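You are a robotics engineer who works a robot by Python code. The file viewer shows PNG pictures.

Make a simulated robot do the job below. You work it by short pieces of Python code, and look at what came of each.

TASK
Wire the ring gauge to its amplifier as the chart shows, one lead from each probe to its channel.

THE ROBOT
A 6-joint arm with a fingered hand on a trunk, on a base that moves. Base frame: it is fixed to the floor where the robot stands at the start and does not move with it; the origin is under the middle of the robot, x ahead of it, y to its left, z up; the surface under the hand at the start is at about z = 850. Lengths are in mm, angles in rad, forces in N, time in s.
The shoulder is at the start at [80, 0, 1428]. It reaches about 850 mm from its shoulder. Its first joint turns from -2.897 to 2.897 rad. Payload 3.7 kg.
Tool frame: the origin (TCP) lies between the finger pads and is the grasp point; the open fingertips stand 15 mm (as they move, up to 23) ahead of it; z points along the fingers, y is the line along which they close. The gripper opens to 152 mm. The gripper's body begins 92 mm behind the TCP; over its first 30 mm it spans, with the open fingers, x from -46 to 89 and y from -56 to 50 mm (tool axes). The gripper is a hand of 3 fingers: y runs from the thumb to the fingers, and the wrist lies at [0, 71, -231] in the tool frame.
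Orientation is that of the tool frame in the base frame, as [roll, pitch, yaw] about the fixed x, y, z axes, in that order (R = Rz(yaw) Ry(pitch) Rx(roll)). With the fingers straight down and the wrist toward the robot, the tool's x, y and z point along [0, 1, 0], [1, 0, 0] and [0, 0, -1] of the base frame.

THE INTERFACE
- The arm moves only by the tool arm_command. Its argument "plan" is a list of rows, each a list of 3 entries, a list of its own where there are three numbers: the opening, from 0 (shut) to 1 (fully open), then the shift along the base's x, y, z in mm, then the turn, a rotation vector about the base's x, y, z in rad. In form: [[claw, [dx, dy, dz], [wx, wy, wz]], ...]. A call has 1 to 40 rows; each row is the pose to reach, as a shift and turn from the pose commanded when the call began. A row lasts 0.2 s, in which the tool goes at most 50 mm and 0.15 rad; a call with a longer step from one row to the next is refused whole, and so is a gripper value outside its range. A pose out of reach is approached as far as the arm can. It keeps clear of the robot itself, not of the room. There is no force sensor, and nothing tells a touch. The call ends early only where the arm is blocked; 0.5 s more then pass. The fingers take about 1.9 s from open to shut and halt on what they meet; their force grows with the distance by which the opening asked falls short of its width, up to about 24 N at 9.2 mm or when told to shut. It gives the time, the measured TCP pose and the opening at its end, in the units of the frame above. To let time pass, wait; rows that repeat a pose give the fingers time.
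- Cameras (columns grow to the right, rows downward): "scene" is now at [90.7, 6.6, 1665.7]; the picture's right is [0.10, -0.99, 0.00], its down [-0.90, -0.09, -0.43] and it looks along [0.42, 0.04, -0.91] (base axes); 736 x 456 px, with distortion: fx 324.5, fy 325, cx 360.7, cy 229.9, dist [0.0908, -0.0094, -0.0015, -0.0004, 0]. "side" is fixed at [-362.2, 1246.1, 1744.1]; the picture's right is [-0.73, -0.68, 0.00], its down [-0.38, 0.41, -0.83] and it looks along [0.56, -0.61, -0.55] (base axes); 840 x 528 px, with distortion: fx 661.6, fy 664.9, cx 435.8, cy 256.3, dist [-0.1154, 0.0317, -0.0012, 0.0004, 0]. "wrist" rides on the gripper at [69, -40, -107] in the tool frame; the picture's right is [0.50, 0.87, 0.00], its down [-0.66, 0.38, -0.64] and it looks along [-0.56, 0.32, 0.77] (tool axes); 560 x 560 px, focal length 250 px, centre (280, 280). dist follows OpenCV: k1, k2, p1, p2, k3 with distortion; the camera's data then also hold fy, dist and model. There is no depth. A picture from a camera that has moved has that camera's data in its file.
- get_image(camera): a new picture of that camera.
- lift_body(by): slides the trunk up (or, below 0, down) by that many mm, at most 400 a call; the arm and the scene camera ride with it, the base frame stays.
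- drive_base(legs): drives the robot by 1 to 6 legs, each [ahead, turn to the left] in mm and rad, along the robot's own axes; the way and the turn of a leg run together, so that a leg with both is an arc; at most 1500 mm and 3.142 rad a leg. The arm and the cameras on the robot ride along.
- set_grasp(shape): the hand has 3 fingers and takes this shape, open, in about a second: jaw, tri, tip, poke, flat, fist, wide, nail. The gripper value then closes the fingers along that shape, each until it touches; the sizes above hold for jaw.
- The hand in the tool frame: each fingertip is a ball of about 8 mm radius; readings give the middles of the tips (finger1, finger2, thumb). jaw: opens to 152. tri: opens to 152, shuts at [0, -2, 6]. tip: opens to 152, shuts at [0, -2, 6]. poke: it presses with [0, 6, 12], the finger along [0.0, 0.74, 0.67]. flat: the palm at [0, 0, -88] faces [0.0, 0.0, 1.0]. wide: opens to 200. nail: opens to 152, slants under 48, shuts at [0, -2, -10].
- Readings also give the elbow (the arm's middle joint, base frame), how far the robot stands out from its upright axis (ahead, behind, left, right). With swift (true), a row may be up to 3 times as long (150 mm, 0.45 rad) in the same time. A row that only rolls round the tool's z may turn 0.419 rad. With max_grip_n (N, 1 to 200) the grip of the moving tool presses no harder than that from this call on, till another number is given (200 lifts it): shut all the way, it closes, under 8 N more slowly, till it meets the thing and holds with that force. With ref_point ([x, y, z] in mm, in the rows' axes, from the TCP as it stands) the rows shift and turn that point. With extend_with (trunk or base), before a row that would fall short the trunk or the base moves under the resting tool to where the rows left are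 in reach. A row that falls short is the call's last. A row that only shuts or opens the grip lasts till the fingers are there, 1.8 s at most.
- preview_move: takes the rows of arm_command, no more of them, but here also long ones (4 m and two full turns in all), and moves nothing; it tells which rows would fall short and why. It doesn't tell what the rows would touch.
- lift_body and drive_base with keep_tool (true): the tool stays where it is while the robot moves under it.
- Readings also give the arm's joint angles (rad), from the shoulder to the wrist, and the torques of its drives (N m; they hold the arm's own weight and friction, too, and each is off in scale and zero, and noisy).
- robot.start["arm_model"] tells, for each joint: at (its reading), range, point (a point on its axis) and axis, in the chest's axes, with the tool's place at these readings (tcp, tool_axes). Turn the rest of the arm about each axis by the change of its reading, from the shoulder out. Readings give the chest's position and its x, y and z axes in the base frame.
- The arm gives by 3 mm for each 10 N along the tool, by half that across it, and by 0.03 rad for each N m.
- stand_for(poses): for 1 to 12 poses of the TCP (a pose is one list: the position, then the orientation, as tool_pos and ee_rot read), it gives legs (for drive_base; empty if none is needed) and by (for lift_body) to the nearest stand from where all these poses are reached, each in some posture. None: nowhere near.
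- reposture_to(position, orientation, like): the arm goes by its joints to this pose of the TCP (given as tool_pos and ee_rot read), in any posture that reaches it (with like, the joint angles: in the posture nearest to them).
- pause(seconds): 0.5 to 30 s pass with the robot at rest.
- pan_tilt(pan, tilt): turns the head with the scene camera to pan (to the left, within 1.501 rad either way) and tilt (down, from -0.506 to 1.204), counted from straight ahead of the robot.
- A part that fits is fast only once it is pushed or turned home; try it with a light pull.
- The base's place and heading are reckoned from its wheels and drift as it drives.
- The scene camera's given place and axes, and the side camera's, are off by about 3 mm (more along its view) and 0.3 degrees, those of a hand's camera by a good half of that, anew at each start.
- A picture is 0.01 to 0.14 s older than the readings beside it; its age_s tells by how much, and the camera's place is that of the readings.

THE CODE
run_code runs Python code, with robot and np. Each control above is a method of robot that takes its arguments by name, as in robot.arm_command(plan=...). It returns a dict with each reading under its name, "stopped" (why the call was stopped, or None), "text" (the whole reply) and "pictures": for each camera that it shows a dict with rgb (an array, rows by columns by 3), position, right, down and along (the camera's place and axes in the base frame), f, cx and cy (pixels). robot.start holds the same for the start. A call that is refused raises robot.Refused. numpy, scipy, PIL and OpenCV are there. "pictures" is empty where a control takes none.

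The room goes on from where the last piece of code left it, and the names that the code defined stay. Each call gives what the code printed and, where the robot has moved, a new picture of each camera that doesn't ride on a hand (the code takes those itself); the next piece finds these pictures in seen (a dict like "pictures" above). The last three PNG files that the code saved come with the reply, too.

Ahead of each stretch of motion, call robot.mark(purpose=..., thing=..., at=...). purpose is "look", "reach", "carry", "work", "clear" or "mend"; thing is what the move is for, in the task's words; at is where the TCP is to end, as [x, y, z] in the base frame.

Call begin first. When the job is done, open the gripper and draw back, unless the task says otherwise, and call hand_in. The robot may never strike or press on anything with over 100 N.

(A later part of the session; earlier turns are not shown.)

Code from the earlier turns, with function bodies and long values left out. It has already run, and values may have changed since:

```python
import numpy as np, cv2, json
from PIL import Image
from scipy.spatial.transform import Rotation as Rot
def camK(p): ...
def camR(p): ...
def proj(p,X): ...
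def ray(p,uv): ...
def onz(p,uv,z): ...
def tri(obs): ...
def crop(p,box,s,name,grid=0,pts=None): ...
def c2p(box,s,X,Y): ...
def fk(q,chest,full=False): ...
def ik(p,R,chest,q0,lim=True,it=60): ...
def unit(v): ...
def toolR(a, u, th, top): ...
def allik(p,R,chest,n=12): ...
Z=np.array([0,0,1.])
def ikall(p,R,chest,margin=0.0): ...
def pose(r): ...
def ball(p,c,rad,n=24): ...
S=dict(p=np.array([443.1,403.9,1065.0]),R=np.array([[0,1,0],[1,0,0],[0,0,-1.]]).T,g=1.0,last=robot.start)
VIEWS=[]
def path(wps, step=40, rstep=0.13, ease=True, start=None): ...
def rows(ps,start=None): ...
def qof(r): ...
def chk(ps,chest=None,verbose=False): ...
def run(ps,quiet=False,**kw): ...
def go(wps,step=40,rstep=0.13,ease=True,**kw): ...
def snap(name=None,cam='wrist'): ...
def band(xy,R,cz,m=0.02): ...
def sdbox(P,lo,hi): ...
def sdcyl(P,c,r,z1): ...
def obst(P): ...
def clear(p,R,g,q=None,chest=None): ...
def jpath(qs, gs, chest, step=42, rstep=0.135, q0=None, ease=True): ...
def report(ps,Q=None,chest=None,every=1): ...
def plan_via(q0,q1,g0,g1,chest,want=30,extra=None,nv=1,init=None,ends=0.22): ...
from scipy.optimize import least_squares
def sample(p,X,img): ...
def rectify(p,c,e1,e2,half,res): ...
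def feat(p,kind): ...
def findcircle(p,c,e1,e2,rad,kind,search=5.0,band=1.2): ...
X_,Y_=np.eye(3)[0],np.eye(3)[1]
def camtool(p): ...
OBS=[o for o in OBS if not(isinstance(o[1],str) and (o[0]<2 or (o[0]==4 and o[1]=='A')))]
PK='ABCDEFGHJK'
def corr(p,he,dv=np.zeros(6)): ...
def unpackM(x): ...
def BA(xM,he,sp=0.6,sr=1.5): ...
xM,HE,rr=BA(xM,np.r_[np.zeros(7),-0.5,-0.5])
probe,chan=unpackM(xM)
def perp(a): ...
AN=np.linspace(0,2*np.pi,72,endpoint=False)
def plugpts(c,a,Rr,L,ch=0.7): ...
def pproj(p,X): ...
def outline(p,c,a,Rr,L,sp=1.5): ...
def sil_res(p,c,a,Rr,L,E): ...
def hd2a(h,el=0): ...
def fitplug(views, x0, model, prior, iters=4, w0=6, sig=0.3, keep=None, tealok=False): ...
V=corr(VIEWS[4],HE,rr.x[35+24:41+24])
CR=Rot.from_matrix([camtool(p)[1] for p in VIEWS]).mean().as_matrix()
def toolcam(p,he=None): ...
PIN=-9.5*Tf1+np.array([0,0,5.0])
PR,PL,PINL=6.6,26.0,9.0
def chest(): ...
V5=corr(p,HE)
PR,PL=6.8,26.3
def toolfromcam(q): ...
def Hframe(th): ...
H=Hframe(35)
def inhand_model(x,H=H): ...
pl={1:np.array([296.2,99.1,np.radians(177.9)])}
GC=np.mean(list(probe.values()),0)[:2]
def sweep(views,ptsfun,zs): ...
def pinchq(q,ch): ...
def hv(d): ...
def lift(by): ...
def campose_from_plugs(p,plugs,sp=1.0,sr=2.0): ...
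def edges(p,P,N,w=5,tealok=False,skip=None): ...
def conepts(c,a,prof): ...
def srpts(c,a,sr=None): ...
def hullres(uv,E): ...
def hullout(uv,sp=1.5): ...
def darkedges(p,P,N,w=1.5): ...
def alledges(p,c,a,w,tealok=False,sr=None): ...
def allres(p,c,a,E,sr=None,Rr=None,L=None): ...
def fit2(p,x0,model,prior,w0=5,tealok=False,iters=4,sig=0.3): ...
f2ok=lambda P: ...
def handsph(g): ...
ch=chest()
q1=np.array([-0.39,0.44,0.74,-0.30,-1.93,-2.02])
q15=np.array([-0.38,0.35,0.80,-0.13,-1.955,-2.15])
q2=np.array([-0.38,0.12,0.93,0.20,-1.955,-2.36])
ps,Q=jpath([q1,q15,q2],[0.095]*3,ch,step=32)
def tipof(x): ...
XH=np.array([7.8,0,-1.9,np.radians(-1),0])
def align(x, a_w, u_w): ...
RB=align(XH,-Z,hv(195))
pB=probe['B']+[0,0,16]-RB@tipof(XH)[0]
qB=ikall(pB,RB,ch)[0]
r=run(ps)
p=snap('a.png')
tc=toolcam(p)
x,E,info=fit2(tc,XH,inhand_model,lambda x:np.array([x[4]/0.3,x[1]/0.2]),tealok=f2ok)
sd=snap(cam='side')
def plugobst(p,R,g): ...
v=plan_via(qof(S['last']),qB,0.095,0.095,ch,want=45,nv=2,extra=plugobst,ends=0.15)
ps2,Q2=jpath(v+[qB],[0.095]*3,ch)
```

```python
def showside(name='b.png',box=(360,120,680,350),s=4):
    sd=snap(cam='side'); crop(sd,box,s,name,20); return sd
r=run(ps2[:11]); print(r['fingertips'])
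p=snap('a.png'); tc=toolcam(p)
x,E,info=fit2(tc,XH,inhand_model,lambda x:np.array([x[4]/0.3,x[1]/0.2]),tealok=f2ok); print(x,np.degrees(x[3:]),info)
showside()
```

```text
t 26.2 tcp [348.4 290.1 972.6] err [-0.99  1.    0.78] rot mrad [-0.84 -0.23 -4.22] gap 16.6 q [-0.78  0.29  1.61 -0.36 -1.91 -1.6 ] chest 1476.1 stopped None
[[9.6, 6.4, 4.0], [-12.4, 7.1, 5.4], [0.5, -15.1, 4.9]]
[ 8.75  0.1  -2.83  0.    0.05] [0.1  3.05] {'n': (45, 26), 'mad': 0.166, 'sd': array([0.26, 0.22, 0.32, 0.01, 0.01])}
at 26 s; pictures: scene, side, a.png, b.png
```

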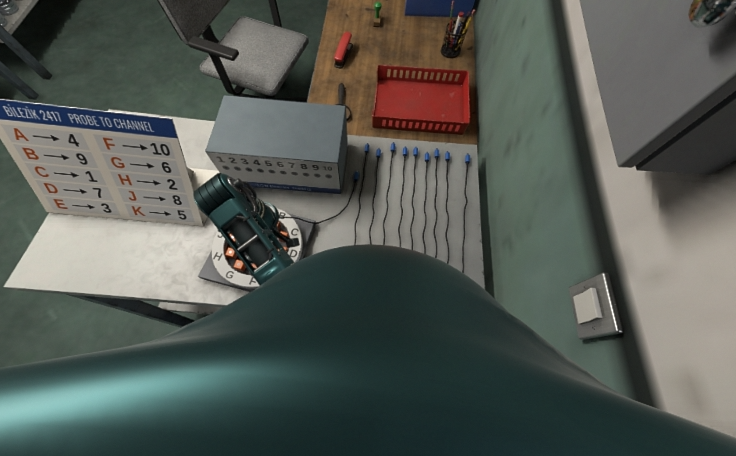

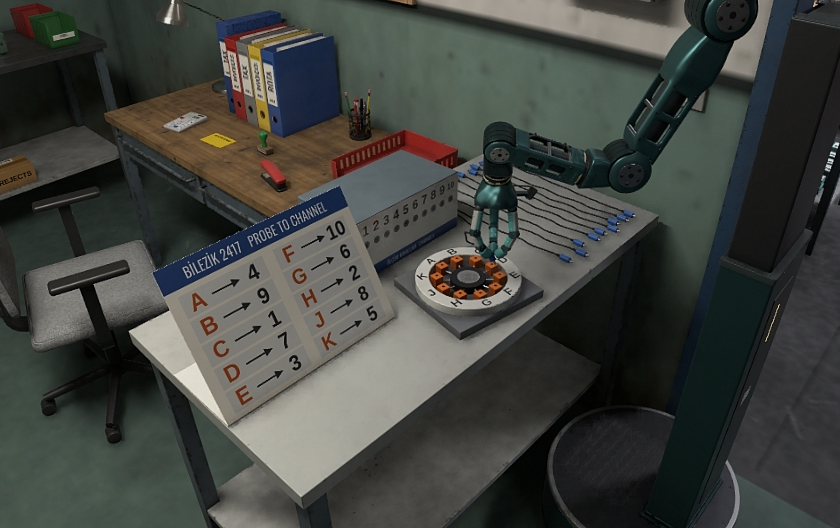

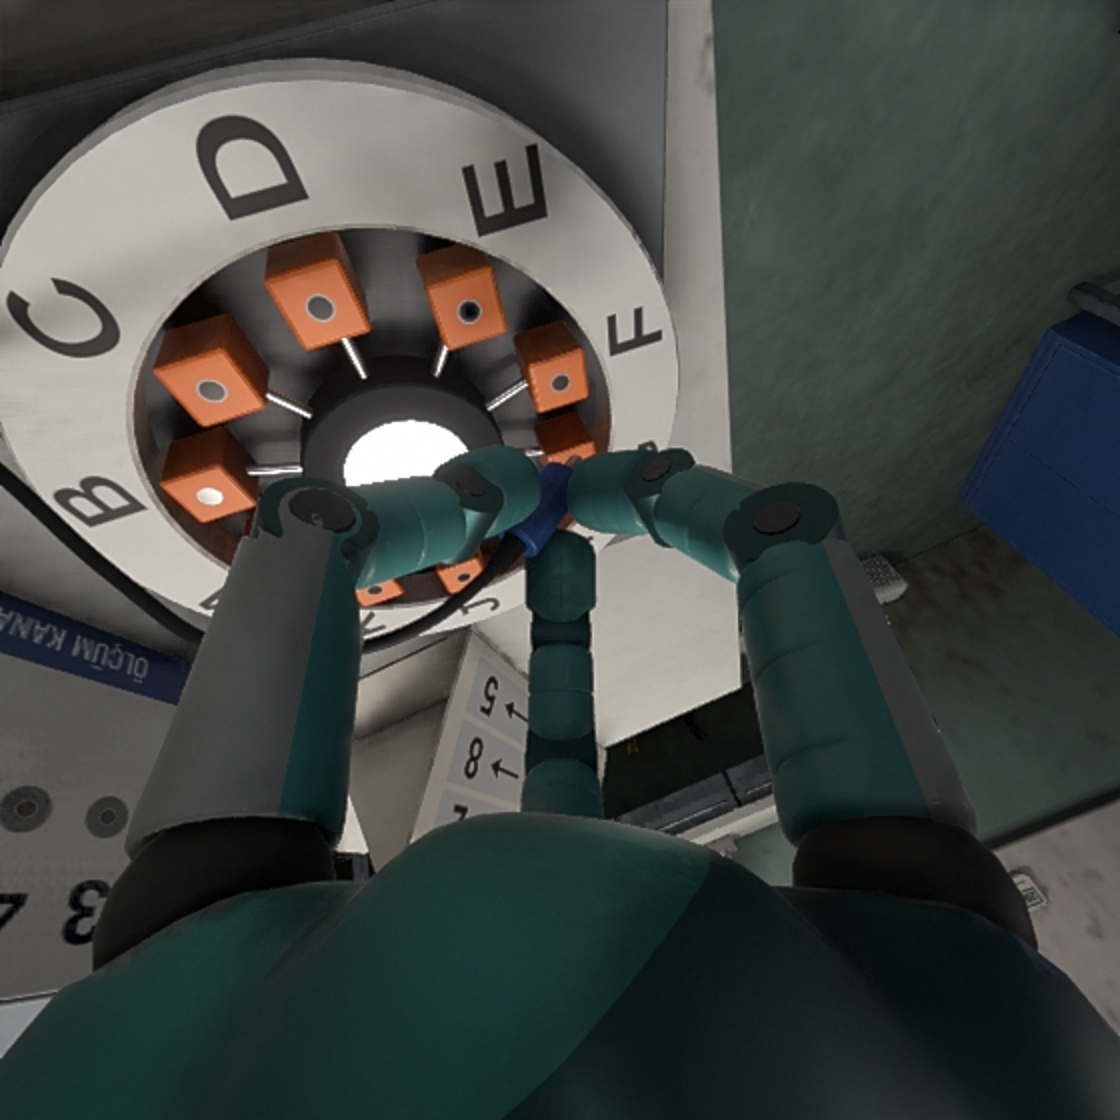

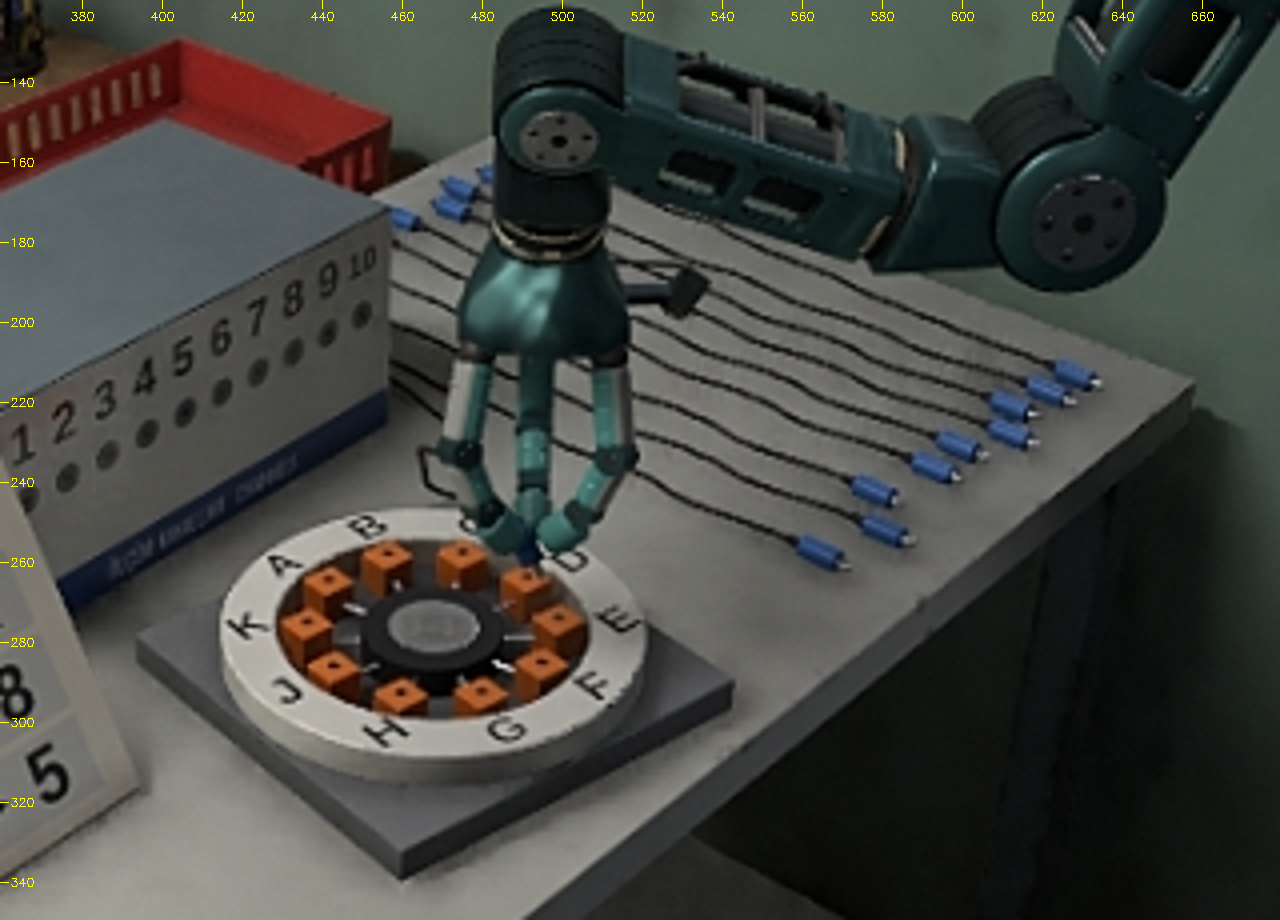

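```python
iv10=len(VIEWS)-1
r=run(ps2[11:]); print(r['fingertips'])
p=snap('a.png'); tc=toolcam(p)
x,E,info=fit2(tc,x,inhand_model,lambda x:np.array([x[4]/0.3,x[1]/0.2]),tealok=f2ok); print(x,np.degrees(x[3:]),info)
q=corr(p,HE); crop(q,(220,170,340,300),8,'b.png',20,np.vstack(list(E)+[proj(q,probe['B']),pproj(tc,tipof(x)[0])]))
```

```text
t 28.3 tcp [446.9 277.5 939.7] err [ 0.38  0.66 -0.58] rot mrad [-3.52  0.07  1.49] gap 16.2 q [-0.99  0.17  1.38 -1.12 -1.42 -1.06] chest 1476.1 stopped None
[[9.6, 6.4, 4.0], [-12.4, 7.1, 5.4], [0.5, -15.1, 4.9]]
[10.3  -0.87 -4.29  0.03  0.16] [1.78 9.35] {'n': (45, 31), 'mad': 0.136, 'sd': array([0.51, 0.42, 0.63, 0.01, 0.02])}
at 28 s; pictures: scene, side, a.png, b.png
```

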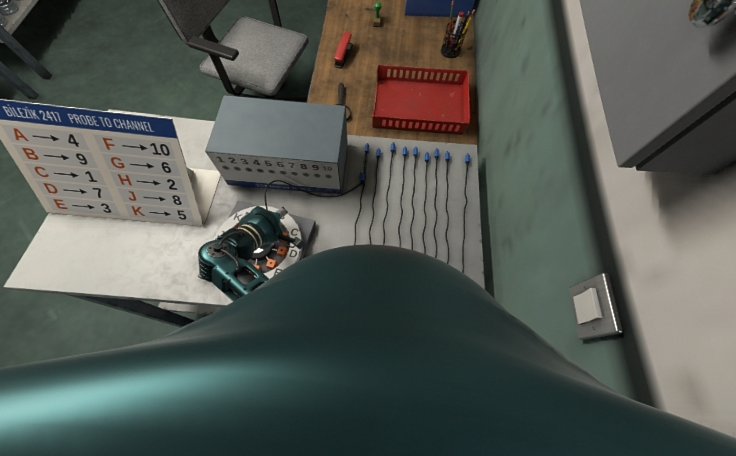

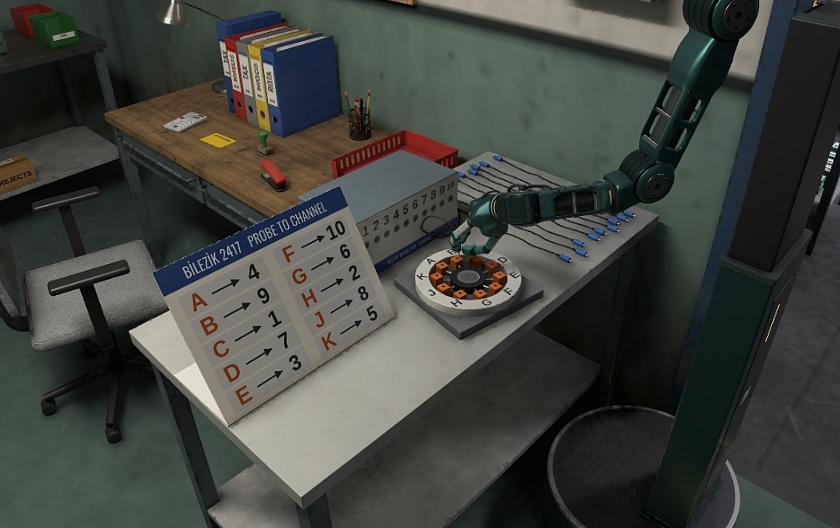

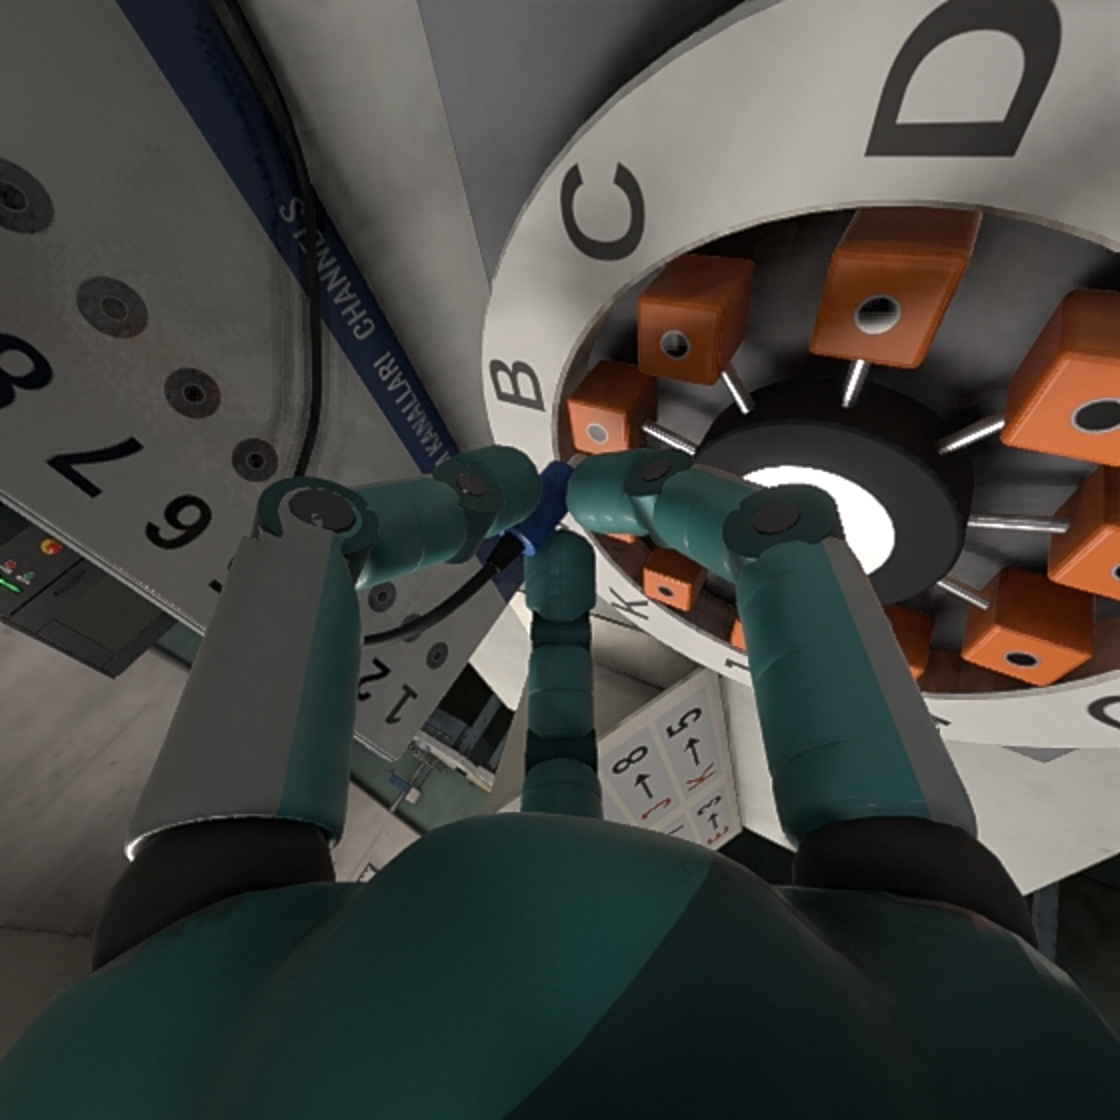

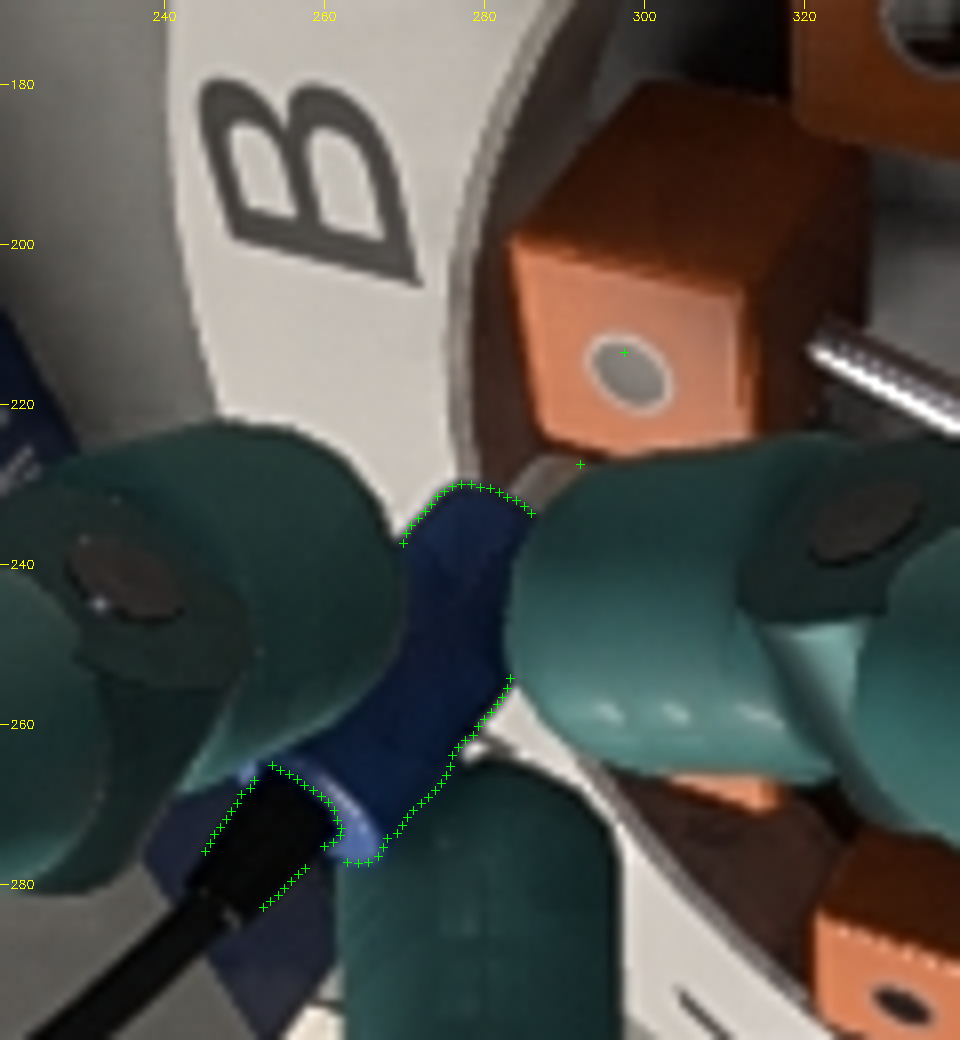

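```python
def addobs(vi,pk,ck,verbose=True):
    q=corr(VIEWS[vi],HE); global OBS; OBS=[o for o in OBS if o[0]!=vi]
    for k in list(pk)+list(ck):
        d=findcircle(q,probe[k],X_,Y_,3.95,'probe',3) if isinstance(k,str) else findcircle(q,chan[k],AS,-Z,9.05,'amp',4)
        if d is None: continue
        ref=probe[k] if isinstance(k,str) else chan[k]
        good=d['rms']<0.2 and d['n']>=40 and abs(d['r']-(3.98 if isinstance(k,str) else 9.08))<0.3
        if verbose: print(vi,k,d['c']-ref,'r %.2f rms %.2f n %d'%(d['r'],d['rms'],d['n']),good)
        if good: OBS.append((vi,k,d['uv']))
AS=unit(chan[10]-chan[1]); AA=np.cross(Z,AS)
ivB=len(VIEWS)-1
addobs(iv10,'BCDEFJ',[3,4]); addobs(ivB,'BCDHK',[1,3,6,7,8])
def unpackM(x):
    pr={k:np.array([x[0]+70*np.cos(x[2]*1e-3-i*np.pi/5),x[1]+70*np.sin(x[2]*1e-3-i*np.pi/5),x[3]]) for i,k in enumerate(PK)}
    d=np.array([np.sin(x[7]*1e-3),-np.cos(x[7]*1e-3),0])
    return pr,{k:x[4:7]+d*32.0*(k-5.5) for k in range(1,11)}
DV={}
def BA(sp=0.6,sr=1.5,show=True):
    global xM,HE,probe,chan,AS,AA,GC
    vs=sorted({o[0] for o in OBS}); OO={vi:[o for o in OBS if o[0]==vi] for vi in vs}
    def res(x):
        pr,cn=unpackM(x[:8]); he=x[8:17]; out=[he[:3]/1.7,he[3:6]/3.0,[he[6]/0.5],(he[7:9]+0.5)/0.3]
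        for j,vi in enumerate(vs):
            dv=x[17+6*j:23+6*j]; q=corr(VIEWS[vi],he,dv); oo=OO[vi]
            X=np.array([pr[o[1]] if isinstance(o[1],str) else cn[o[1]] for o in oo])
            out+=[((pproj(q,X)-np.array([o[2] for o in oo]))/0.15).ravel(),dv[:3]/sp,dv[3:]/sr]
        return np.concatenate(out)
    r=least_squares(res,np.concatenate([xM,HE]+[DV.get(v,np.zeros(6)) for v in vs]),loss='soft_l1',f_scale=2)
    sd=np.sqrt(np.diag(np.linalg.inv(r.jac.T@r.jac))); xM=r.x[:8]; HE=r.x[8:17]
    for j,vi in enumerate(vs): DV[vi]=r.x[17+6*j:23+6*j]
    probe,chan=unpackM(xM); AS=unit(chan[10]-chan[1]); AA=np.cross(Z,AS); GC=xM[:2]
    print('cost %.1f'%r.cost,len(r.fun),'he',HE,'sd',sd[8:14]); print('model',xM,sd[:8])
    if show:
        for vi in vs: print(vi,DV[vi])
xM=np.r_[396.8,312.5,np.radians(8.13)*1e3,895.65,xM[21:25]]
BA()
```

```text
20 B [-0.32  0.61  0.  ] r 4.10 rms 0.08 n 48 True
20 C [-0.3   0.69  0.  ] r 4.08 rms 0.06 n 48 True
20 D [-0.3   0.73  0.  ] r 4.06 rms 0.04 n 48 True
20 E [-0.35  0.84  0.  ] r 4.02 rms 0.04 n 48 True
20 F [-0.25  0.61  0.  ] r 4.10 rms 0.06 n 48 True
20 J [-0.37  2.62  0.  ] r 4.08 rms 0.66 n 47 False
20 3 [-0.02  0.97 -0.27] r 9.02 rms 0.09 n 48 True
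21 B [0.15 2.18 0.  ] r 4.16 rms 0.07 n 48 True
21 C [0.04 2.05 0.  ] r 4.13 rms 0.04 n 48 True
21 D [-0.21  2.01  0.  ] r 4.05 rms 0.03 n 48 True
21 H [4.27 3.35 0.  ] r 3.92 rms 0.52 n 35 False
21 K [0.06 2.73 0.  ] r 4.60 rms 0.15 n 48 False
21 1 [-0.04  2.33  0.49] r 8.92 rms 0.15 n 48 True
21 3 [-0.04  2.35  0.62] r 8.84 rms 0.22 n 44 False
21 6 [-0.03  1.93  0.44] r 9.00 rms 0.08 n 48 True
21 7 [-0.03  2.01  0.44] r 8.93 rms 0.08 n 48 True
21 8 [-0.03  1.86  0.39] r 9.06 rms 0.07 n 48 True
cost 18.5 191 he [-0.2   0.47 -0.41 -1.66 -0.58 -4.09 -0.05 -0.51 -0.5 ] sd [0.41 0.49 0.59 0.95 1.33 1.43]
model [396.3  313.   141.75 895.77 596.81 288.65 944.36  16.16] [0.33 0.38 1.79 0.68 0.34 0.41 0.71 1.97]
0 [-0.03  0.45  0.35 -0.27 -0.07  0.88]
1 [-0.14 -0.71  0.16 -1.07 -0.06 -0.45]
2 [-0.38 -0.18 -0.1   0.07  0.19  0.15]
3 [ 0.31  0.76 -0.41  0.73  0.77  0.15]
4 [ 0.06  0.14 -0.05 -0.41  0.87 -1.1 ]
20 [0.12 0.16 0.28 0.56 0.22 0.  ]
21 [ 0.05 -0.65 -0.25 -0.47 -0.28 -0.42]
at 28 s; pictures: none, as the robot has not moved
```

```python
CT=np.array([80*np.cos(np.pi/6),-40,-107.]); _r=np.array([0.5,np.cos(np.pi/6),0]); _a=np.array([-np.cos(np.pi/6)*np.sin(np.radians(40)),0.5*np.sin(np.radians(40)),np.cos(np.radians(40))]); CRn=np.array([_r,np.cross(_a,_r),_a])
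print(Rot.from_matrix(CRn@CR.T).as_rotvec()*1000); CR=CRn
def rob(r,c=1.5): return np.sign(r)*c*np.sqrt(np.log1p((r/c)**2))
def fit2(p,x0,model,prior,w0=4,tealok=False,iters=4,sig=0.45):
    x=np.array(x0,float)
    for it in range(iters):
        c,a=model(x)[:2]; E=alledges(p,c,a,w0 if it==0 else (2.5 if it==1 else 1.6),tealok)
        if it==0: E=(E[0],E[1][:0])
        r=least_squares(lambda x:np.r_[rob(allres(p,*model(x)[:2],E)/sig,4 if it==0 else 1.0),prior(x)],x,x_scale='jac'); x=r.x
    n=len(E[0])+len(E[1]); sd=np.sqrt(np.diag(np.linalg.pinv(r.jac.T@r.jac)))
    return x,E,dict(n=(len(E[0]),len(E[1])),mad=round(float(np.median(np.abs(r.fun[:n]))*sig),3),sd=sd)
def pinchs(r):
    t=np.array(r['fingertips']); return (H.T@((t[1]+t[2])/2-PIN))
def fithand(p,x0,s0=0.0,yaw0=0.0,ss=0.15,sy=0.012,**kw):
    tc=toolcam(p)
    pri=lambda x:np.array([(x[1]-x[0]*np.tan(x[3])-s0)/ss,(x[3]-yaw0)/sy,x[4]/0.3])
    return fit2(tc,x0,inhand_model,pri,tealok=f2ok,**kw)
for vi in (17,18,19,20,21):
    x,E,info=fithand(VIEWS[vi],XH); print(vi,x[:3],np.degrees(x[3:]),info,'tip',H.T@(tipof(x)[0]-PIN),pinchs(VIEWS[vi]['r']))
q=corr(VIEWS[ivB],HE,DV[ivB]); tp,tR=toolfromcam(q); print('true tcp - cmd',tp-S['p'],Rot.from_matrix(tR@S['R'].T).as_rotvec()*1000)
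tip,a=tipof(x); print('tip-hole',tp+tR@tip-probe['B'],'axis',tR@a)
def pinpts(c,a,L=None,r=2.6):
    L=PINL if L is None else L
    return conepts(c,a,[(PL/2,r)]+[(PL/2+L-r+r*np.sin(t),r*np.cos(t)) for t in np.linspace(0,1.5,6)])
c,a=inhand_model(x)[:2]
crop(toolcam(VIEWS[ivB]),(235,200,315,290),11,'b.png',20,np.vstack([outline(toolcam(VIEWS[ivB]),c,a,PR,PL,2)[0],hullout(pproj(toolcam(VIEWS[ivB]),pinpts(c,a)))[0]]))
# pin shape check on a lying plug
xx=fit2(V5,pl[3],lambda x:(np.r_[x[:2],857.],hd2a(x[2])),lambda x:np.zeros(1))[0]; c,a=np.r_[xx[:2],857.],hd2a(xx[2])
crop(V5,(140,55,195,110),14,'a.png',20,hullout(pproj(V5,pinpts(c,a)))[0])
xx=fit2(V,pl[2],lambda x:(np.r_[x[:2],857.],hd2a(x[2])),lambda x:np.zeros(1))[0]; c,a=np.r_[xx[:2],857.],hd2a(xx[2])
crop(V,(150,38,195,80),16,'c.png',20,hullout(pproj(V,pinpts(c,a)))[0])
```

```text
[-2.26 -1.08 -0.15]
17 [ 9.34 -0.1  -2.2 ] [-0.6   1.12] {'n': (46, 13), 'mad': 0.146, 'sd': array([0.19, 0.14, 0.22, 0.01, 0.01])} tip [31.49 -0.33 -1.76] [ 0.71 -0.38  1.01]
18 [ 9.35 -0.05 -2.37] [-0.33  1.73] {'n': (46, 28), 'mad': 0.114, 'sd': array([0.18, 0.14, 0.22, 0.01, 0.01])} tip [31.48 -0.18 -1.7 ] [1.27 0.13 1.46]
19 [ 9.41  0.07 -3.3 ] [ 0.19 -3.51] {'n': (21, 22), 'mad': 0.171, 'sd': array([0.2 , 0.16, 0.26, 0.01, 0.01])} tip [31.51  0.14 -4.66] [1.27 0.13 1.46]
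20 [10.16  0.19 -3.02] [0.72 4.03] {'n': (45, 24), 'mad': 0.139, 'sd': array([0.17, 0.14, 0.22, 0.01, 0.01])} tip [32.25  0.47 -1.46] [1.47 0.49 1.84]
21 [10.53  0.18 -3.07] [0.89 8.11] {'n': (45, 31), 'mad': 0.172, 'sd': array([0.17, 0.14, 0.23, 0.01, 0.01])} tip [32.45  0.53  0.05] [1.47 0.49 1.84]
true tcp - cmd [-1.54  0.77 -0.67] [-3.09 -0.49  1.09]
tip-hole [-2.68 -1.02 12.75] axis [-0.13 -0.07 -0.99]
at 28 s; pictures: b.png, a.png, c.png
```

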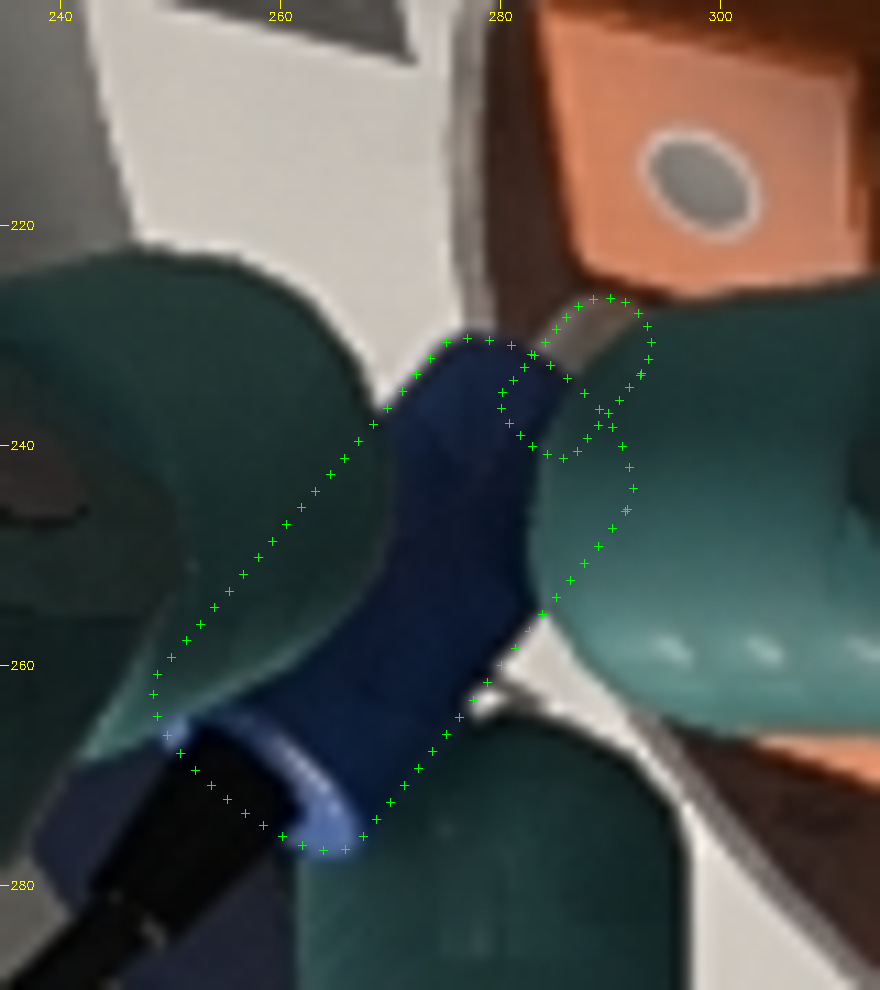

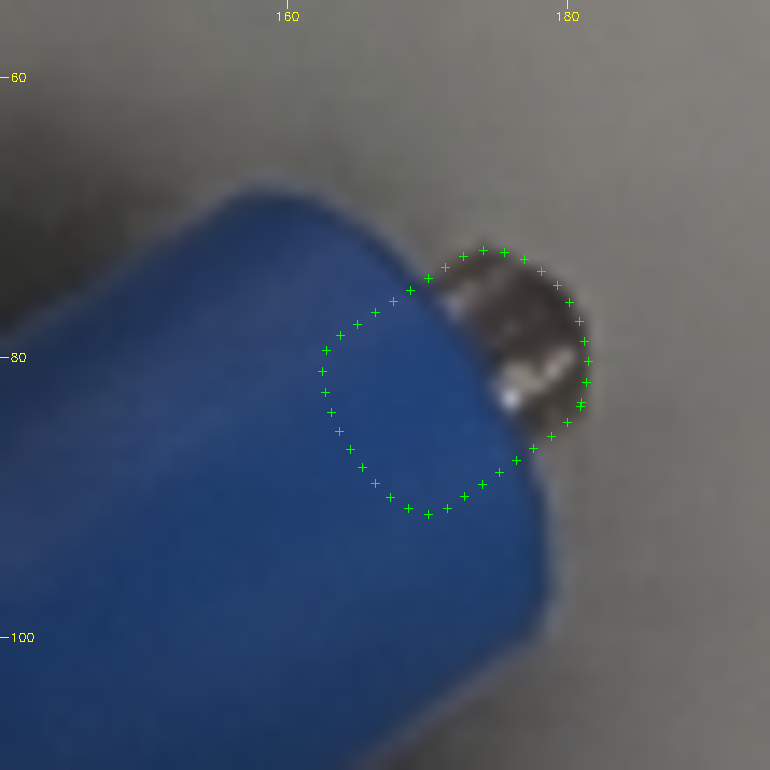

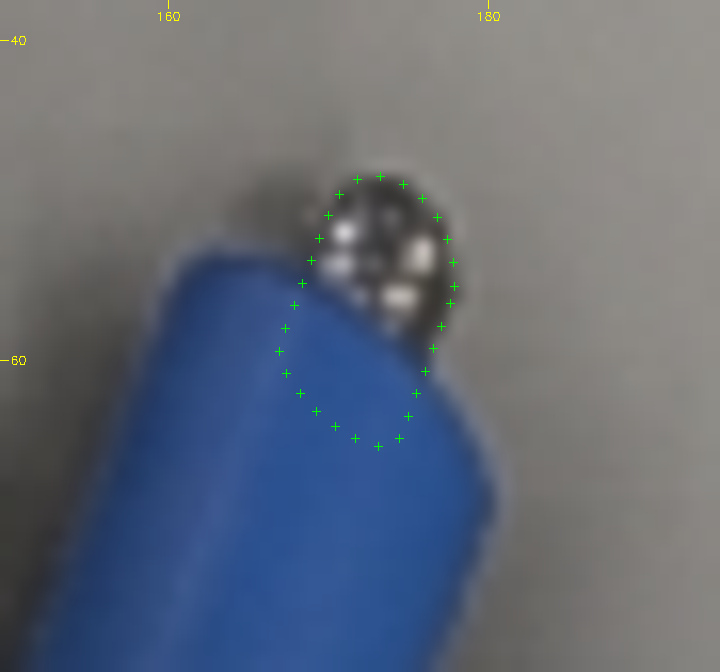

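```python
def detect(q,keys,search):
    out=[]
    for k in keys:
        isp=isinstance(k,str); ref=probe[k] if isp else chan[k]
        uv=pproj(q,ref)[0]; dpt=(ref-q['position'])@q['along']
        if dpt<30 or not(6<uv[0]<554 and 6<uv[1]<554): continue
        v=unit(q['position']-ref); 
        if (v[2] if isp else -v@AA)<0.3: continue
        try: d=findcircle(q,ref,X_,Y_,4.05,'probe',search) if isp else findcircle(q,ref,AS,-Z,9.0,'amp',search)
        except Exception: d=None
        if d is None: continue
        if d['rms']<0.16 and d['n']>=42 and abs(d['r']-(4.07 if isp else 9.0))<0.22 and d['st']>0.05: out.append((k,d['uv']))
    return out
def localize(p,dv0=None,sp=0.7,sr=1.6):
    dv=np.zeros(6) if dv0 is None else dv0; keys=list(PK)+list(range(1,11))
    for it in range(2):
        ob=detect(corr(p,HE,dv),keys,3 if it==0 else 0)
        if not ob: break
        X=np.array([probe[k] if isinstance(k,str) else chan[k] for k,_ in ob]); U=np.array([u for _,u in ob])
        r=least_squares(lambda d:np.r_[rob(((pproj(corr(p,HE,d),X)-U)/0.2).ravel(),2),d[:3]/sp,d[3:]/sr],dv); dv=r.x
    if ob: print('  loc',[k for k,_ in ob],'dv',dv,'maxres %.2f'%np.abs(pproj(corr(p,HE,dv),X)-U).max())
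    else: print('  loc: none')
    p['ob']=ob; p['dv']=dv
    return corr(p,HE,dv)
def sock(k): return (probe[k],-Z) if isinstance(k,str) else (chan[k],AA)
def look_socket(k,name='b.png',p=None,**kw):
    global XH
    p=p or snap(); q=localize(p); x,E,info=fithand(p,XH,**kw); XH=x
    tp,tR=toolfromcam(q); tip,a=tipof(x); c,ax=sock(k); d=tp+tR@tip-c; aw=tR@a
    S['true']=(tp,tR)
    print('  hand',x[:3],np.degrees(x[3:]),info['n'],info['mad'],'| tcp-cmd',tp-S['p'])
    print('  tip-hole lateral',d-ax*(d@ax),'depth %.2f'%(d@ax),'tilt %.1f deg'%np.degrees(np.arccos(aw@ax)),aw)
    tc=toolcam(p); cc,a=inhand_model(x)[:2]; e1,e2=perp(ax)
    pts=np.vstack([outline(tc,cc,a,PR,PL,3)[0],hullout(pproj(tc,pinpts(cc,a)),2.5)[0]])
    im=crop(tc,(225,180,335,300),8,name,20,pts)
    for u,v in pproj(q,[c+(3 if isinstance(k,str) else 9)*(np.cos(t)*e1+np.sin(t)*e2) for t in AN[::6]]+[c]): cv2.circle(im,(int((u-225+0.5)*8),int((v-180+0.5)*8)),2,(255,255,0),-1)
    Image.fromarray(im).save(name)
    return d,aw
def aim(k,depth,u_w=None,frac=1.0):
    # commanded pose that puts the pin tip at the given depth on the socket's axis, from the last true pose
    tp,tR=S['true']; c,ax=sock(k); tip,a=tipof(XH); aw=tR@a
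    rv=np.cross(aw,ax); rv=rv/max(np.linalg.norm(rv),1e-9)*np.arccos(np.clip(aw@ax,-1,1))*frac
    dR=Rot.from_rotvec(rv).as_matrix(); Rn=dR@tR; pn=c+ax*depth-Rn@tip
    return S['p']+(pn-tp),dR@S['R']
XH=x; d,aw=look_socket('B',p=VIEWS[-1])
pn,Rn=aim('B',-4.5,frac=0.85)
r=go([(pn,Rn,S['g'])],step=5,rstep=0.07,ease=False); print(r['fingertips'])
d,aw=look_socket('B')
```

```text
loc ['B', 'C', 'D', 1, 6, 7, 8] dv [ 0.05 -0.66 -0.24 -0.46 -0.24 -0.41] maxres 0.09
  hand [10.53  0.18 -3.07] [0.89 8.11] (45, 31) 0.172 | tcp-cmd [-1.55  0.77 -0.66]
  tip-hole lateral [-2.68 -1.02  0.  ] depth -12.76 tilt 8.4 deg [-0.13 -0.07 -0.99]
t 29.2 tcp [445.7 276.9 929.4] err [-0.2   0.88 -1.14] rot mrad [0.93 2.72 1.6 ] gap 16.7 q [-1.02  0.13  1.33 -1.21 -1.37 -0.86] chest 1476.1 stopped None
[[9.6, 6.4, 4.0], [-12.4, 7.1, 5.4], [0.5, -15.1, 4.9]]
  loc ['C', 'D', 6, 7, 8] dv [-0.38  0.65 -0.68 -0.29  0.38  1.35] maxres 0.10
  hand [10.63  0.03 -3.16] [0.42 9.61] (42, 32) 0.188 | tcp-cmd [-1.35  0.91 -0.07]
  tip-hole lateral [-0.44  0.49  0.  ] depth -5.01 tilt 2.9 deg [-0.05 -0.   -1.  ]
at 29 s; pictures: scene, side, b.png
```

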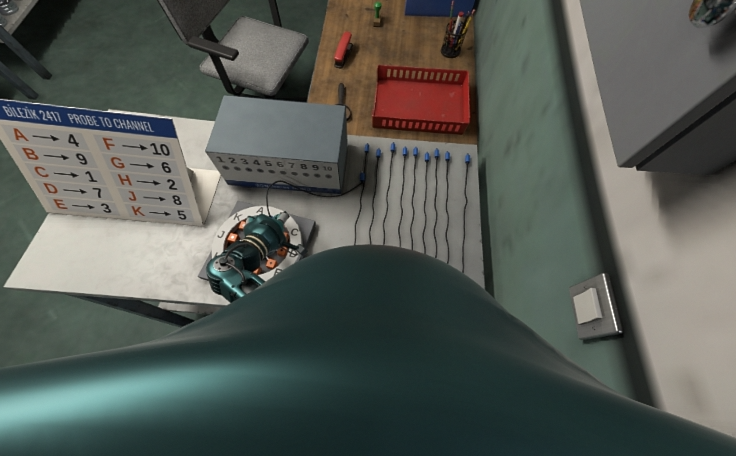

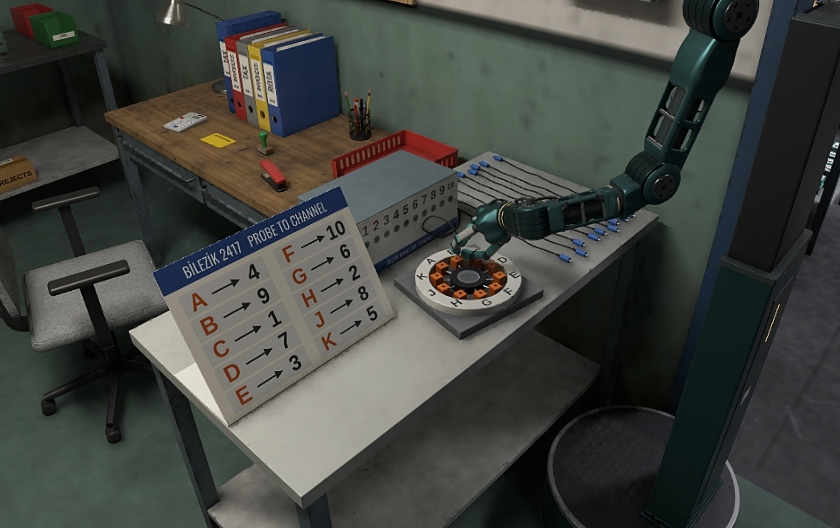

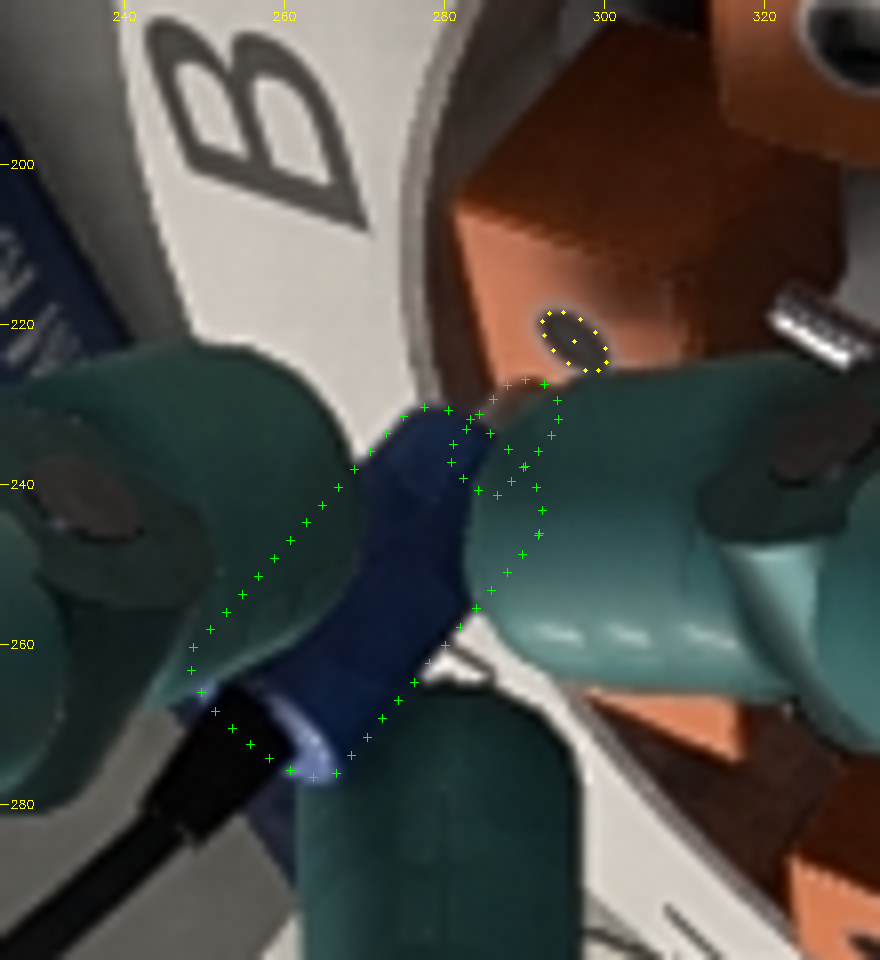

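```python
robot.mark(purpose='work',thing='plug of lead 1 into probe B',at=[446,276,916])
p0,R0=aim('B',-1.5,frac=0); p1,R1=aim('B',4.5,frac=0)
r=go([(p0,R0,S['g']),(p1,R1,S['g'])],step=3.3,ease=False); print(r['fingertips'],r['joint torques'])
d,aw=look_socket('B')
```

```text
t 30.4 tcp [444.3 275.8 921.2] err [-2.04  0.27  0.16] rot mrad [3.31 0.88 0.6 ] gap 16.8 q [-1.02  0.14  1.29 -1.22 -1.35 -0.82] chest 1474.9 stopped None
[[9.6, 6.4, 4.0], [-12.4, 7.1, 5.4], [-0.1, -16.1, 5.0]] [-0.5, 5.91, 1.25, 5.23, -0.56, -0.08, 0.26]
  loc ['C', 'D', 1, 6, 7, 8] dv [-0.57  0.72 -0.3   0.08  0.69  0.34] maxres 0.18
  hand [ 9.87  0.04 -3.8 ] [0.46 6.69] (40, 35) 0.155 | tcp-cmd [-2.17  1.12  0.65]
  tip-hole lateral [0.87 0.61 0.  ] depth 2.94 tilt 0.5 deg [ 0.    0.01 -1.  ]
at 30 s; pictures: scene, side, b.png
```

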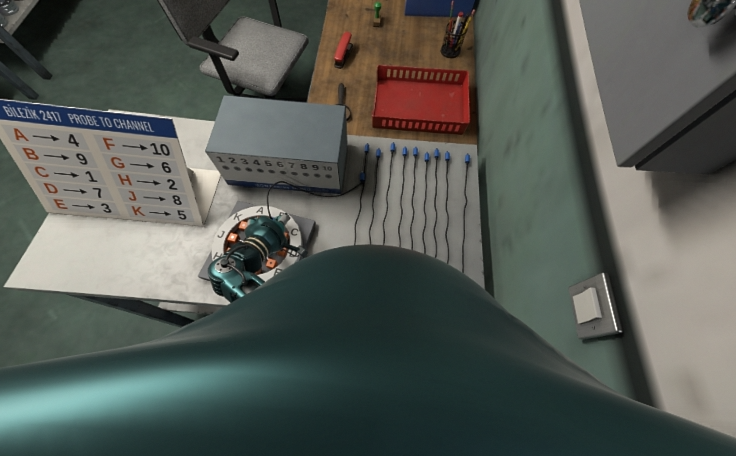

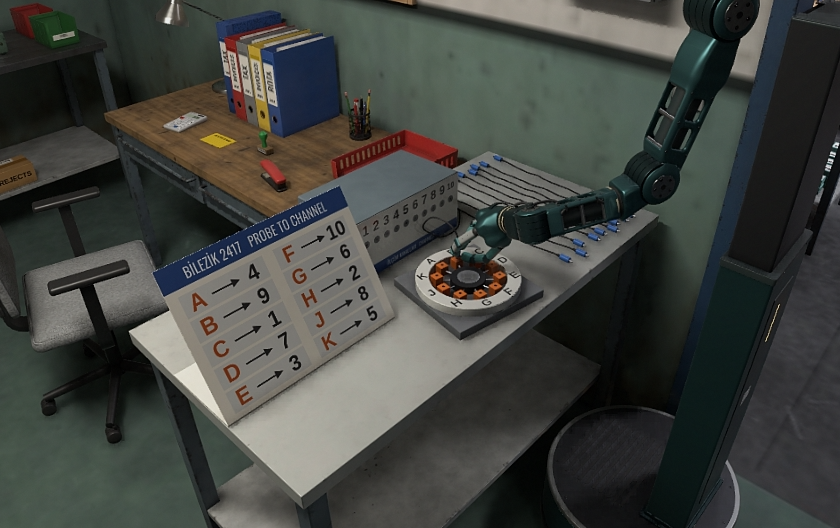

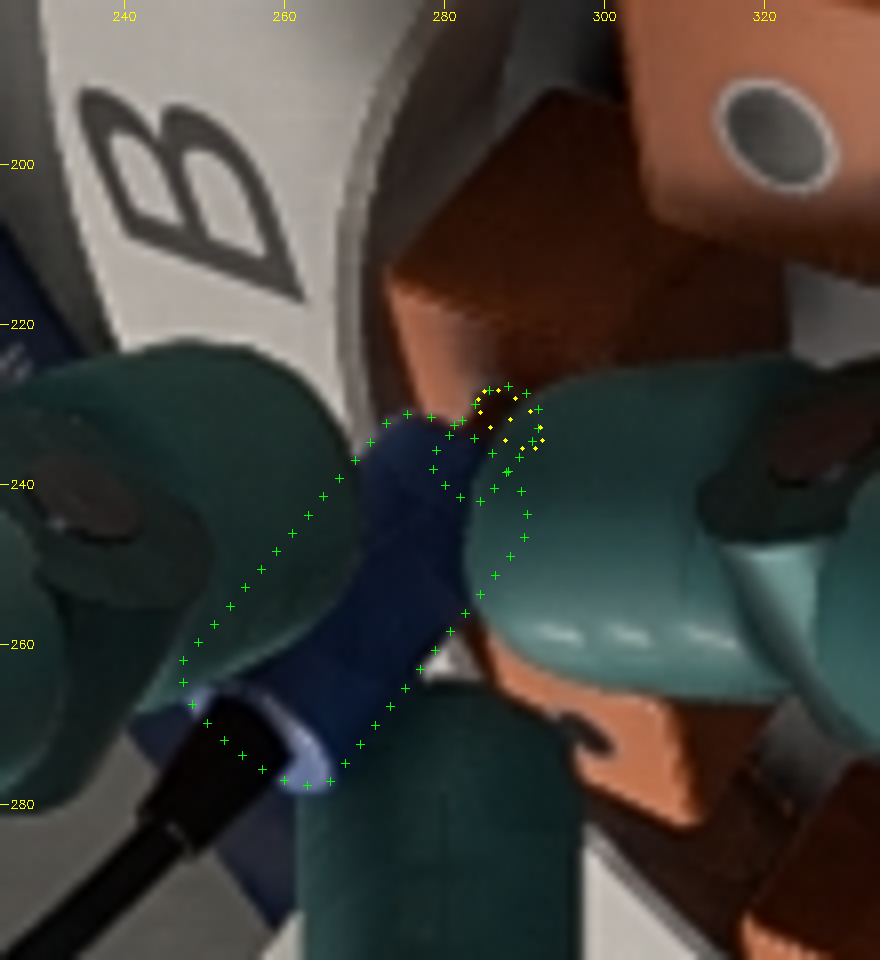

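```python
pa=S['p']-hv(195)*1.2
r=go([(pa+[0,0,-1.5],S['R'],0.08),(pa+[0,0,-7.0],S['R'],0.08)],step=2.0,ease=False,max_grip_n=9); print(r['fingertips'],r['joint torques'])
d,aw=look_socket('B')
```

```text
t 31.7 tcp [446.8 276.8 916.2] err [-0.7   0.96  2.16] rot mrad [ 2.61 -1.65 -0.15] gap 15.0 q [-1.02  0.15  1.25 -1.23 -1.34 -0.8 ] chest 1474.9 stopped None
[[2.6, 1.2, -0.5], [-11.0, 6.7, 3.3], [0.1, -13.2, 4.1]] [0.05, 4.52, 0.93, 3.39, -0.24, -0.11, 0.15]
  loc ['C', 'D', 1, 6, 7, 8] dv [-0.78 -0.34  1.06 -0.73 -1.35  0.47] maxres 0.25
  hand [ 9.25  0.   -8.05] [ 0.   -1.72] (0, 3) 0.158 | tcp-cmd [-1.71  1.56  2.65]
  tip-hole lateral [9.65 3.54 0.  ] depth 6.49 tilt 8.9 deg [ 0.14  0.06 -0.99]
at 32 s; pictures: scene, side, b.png
```

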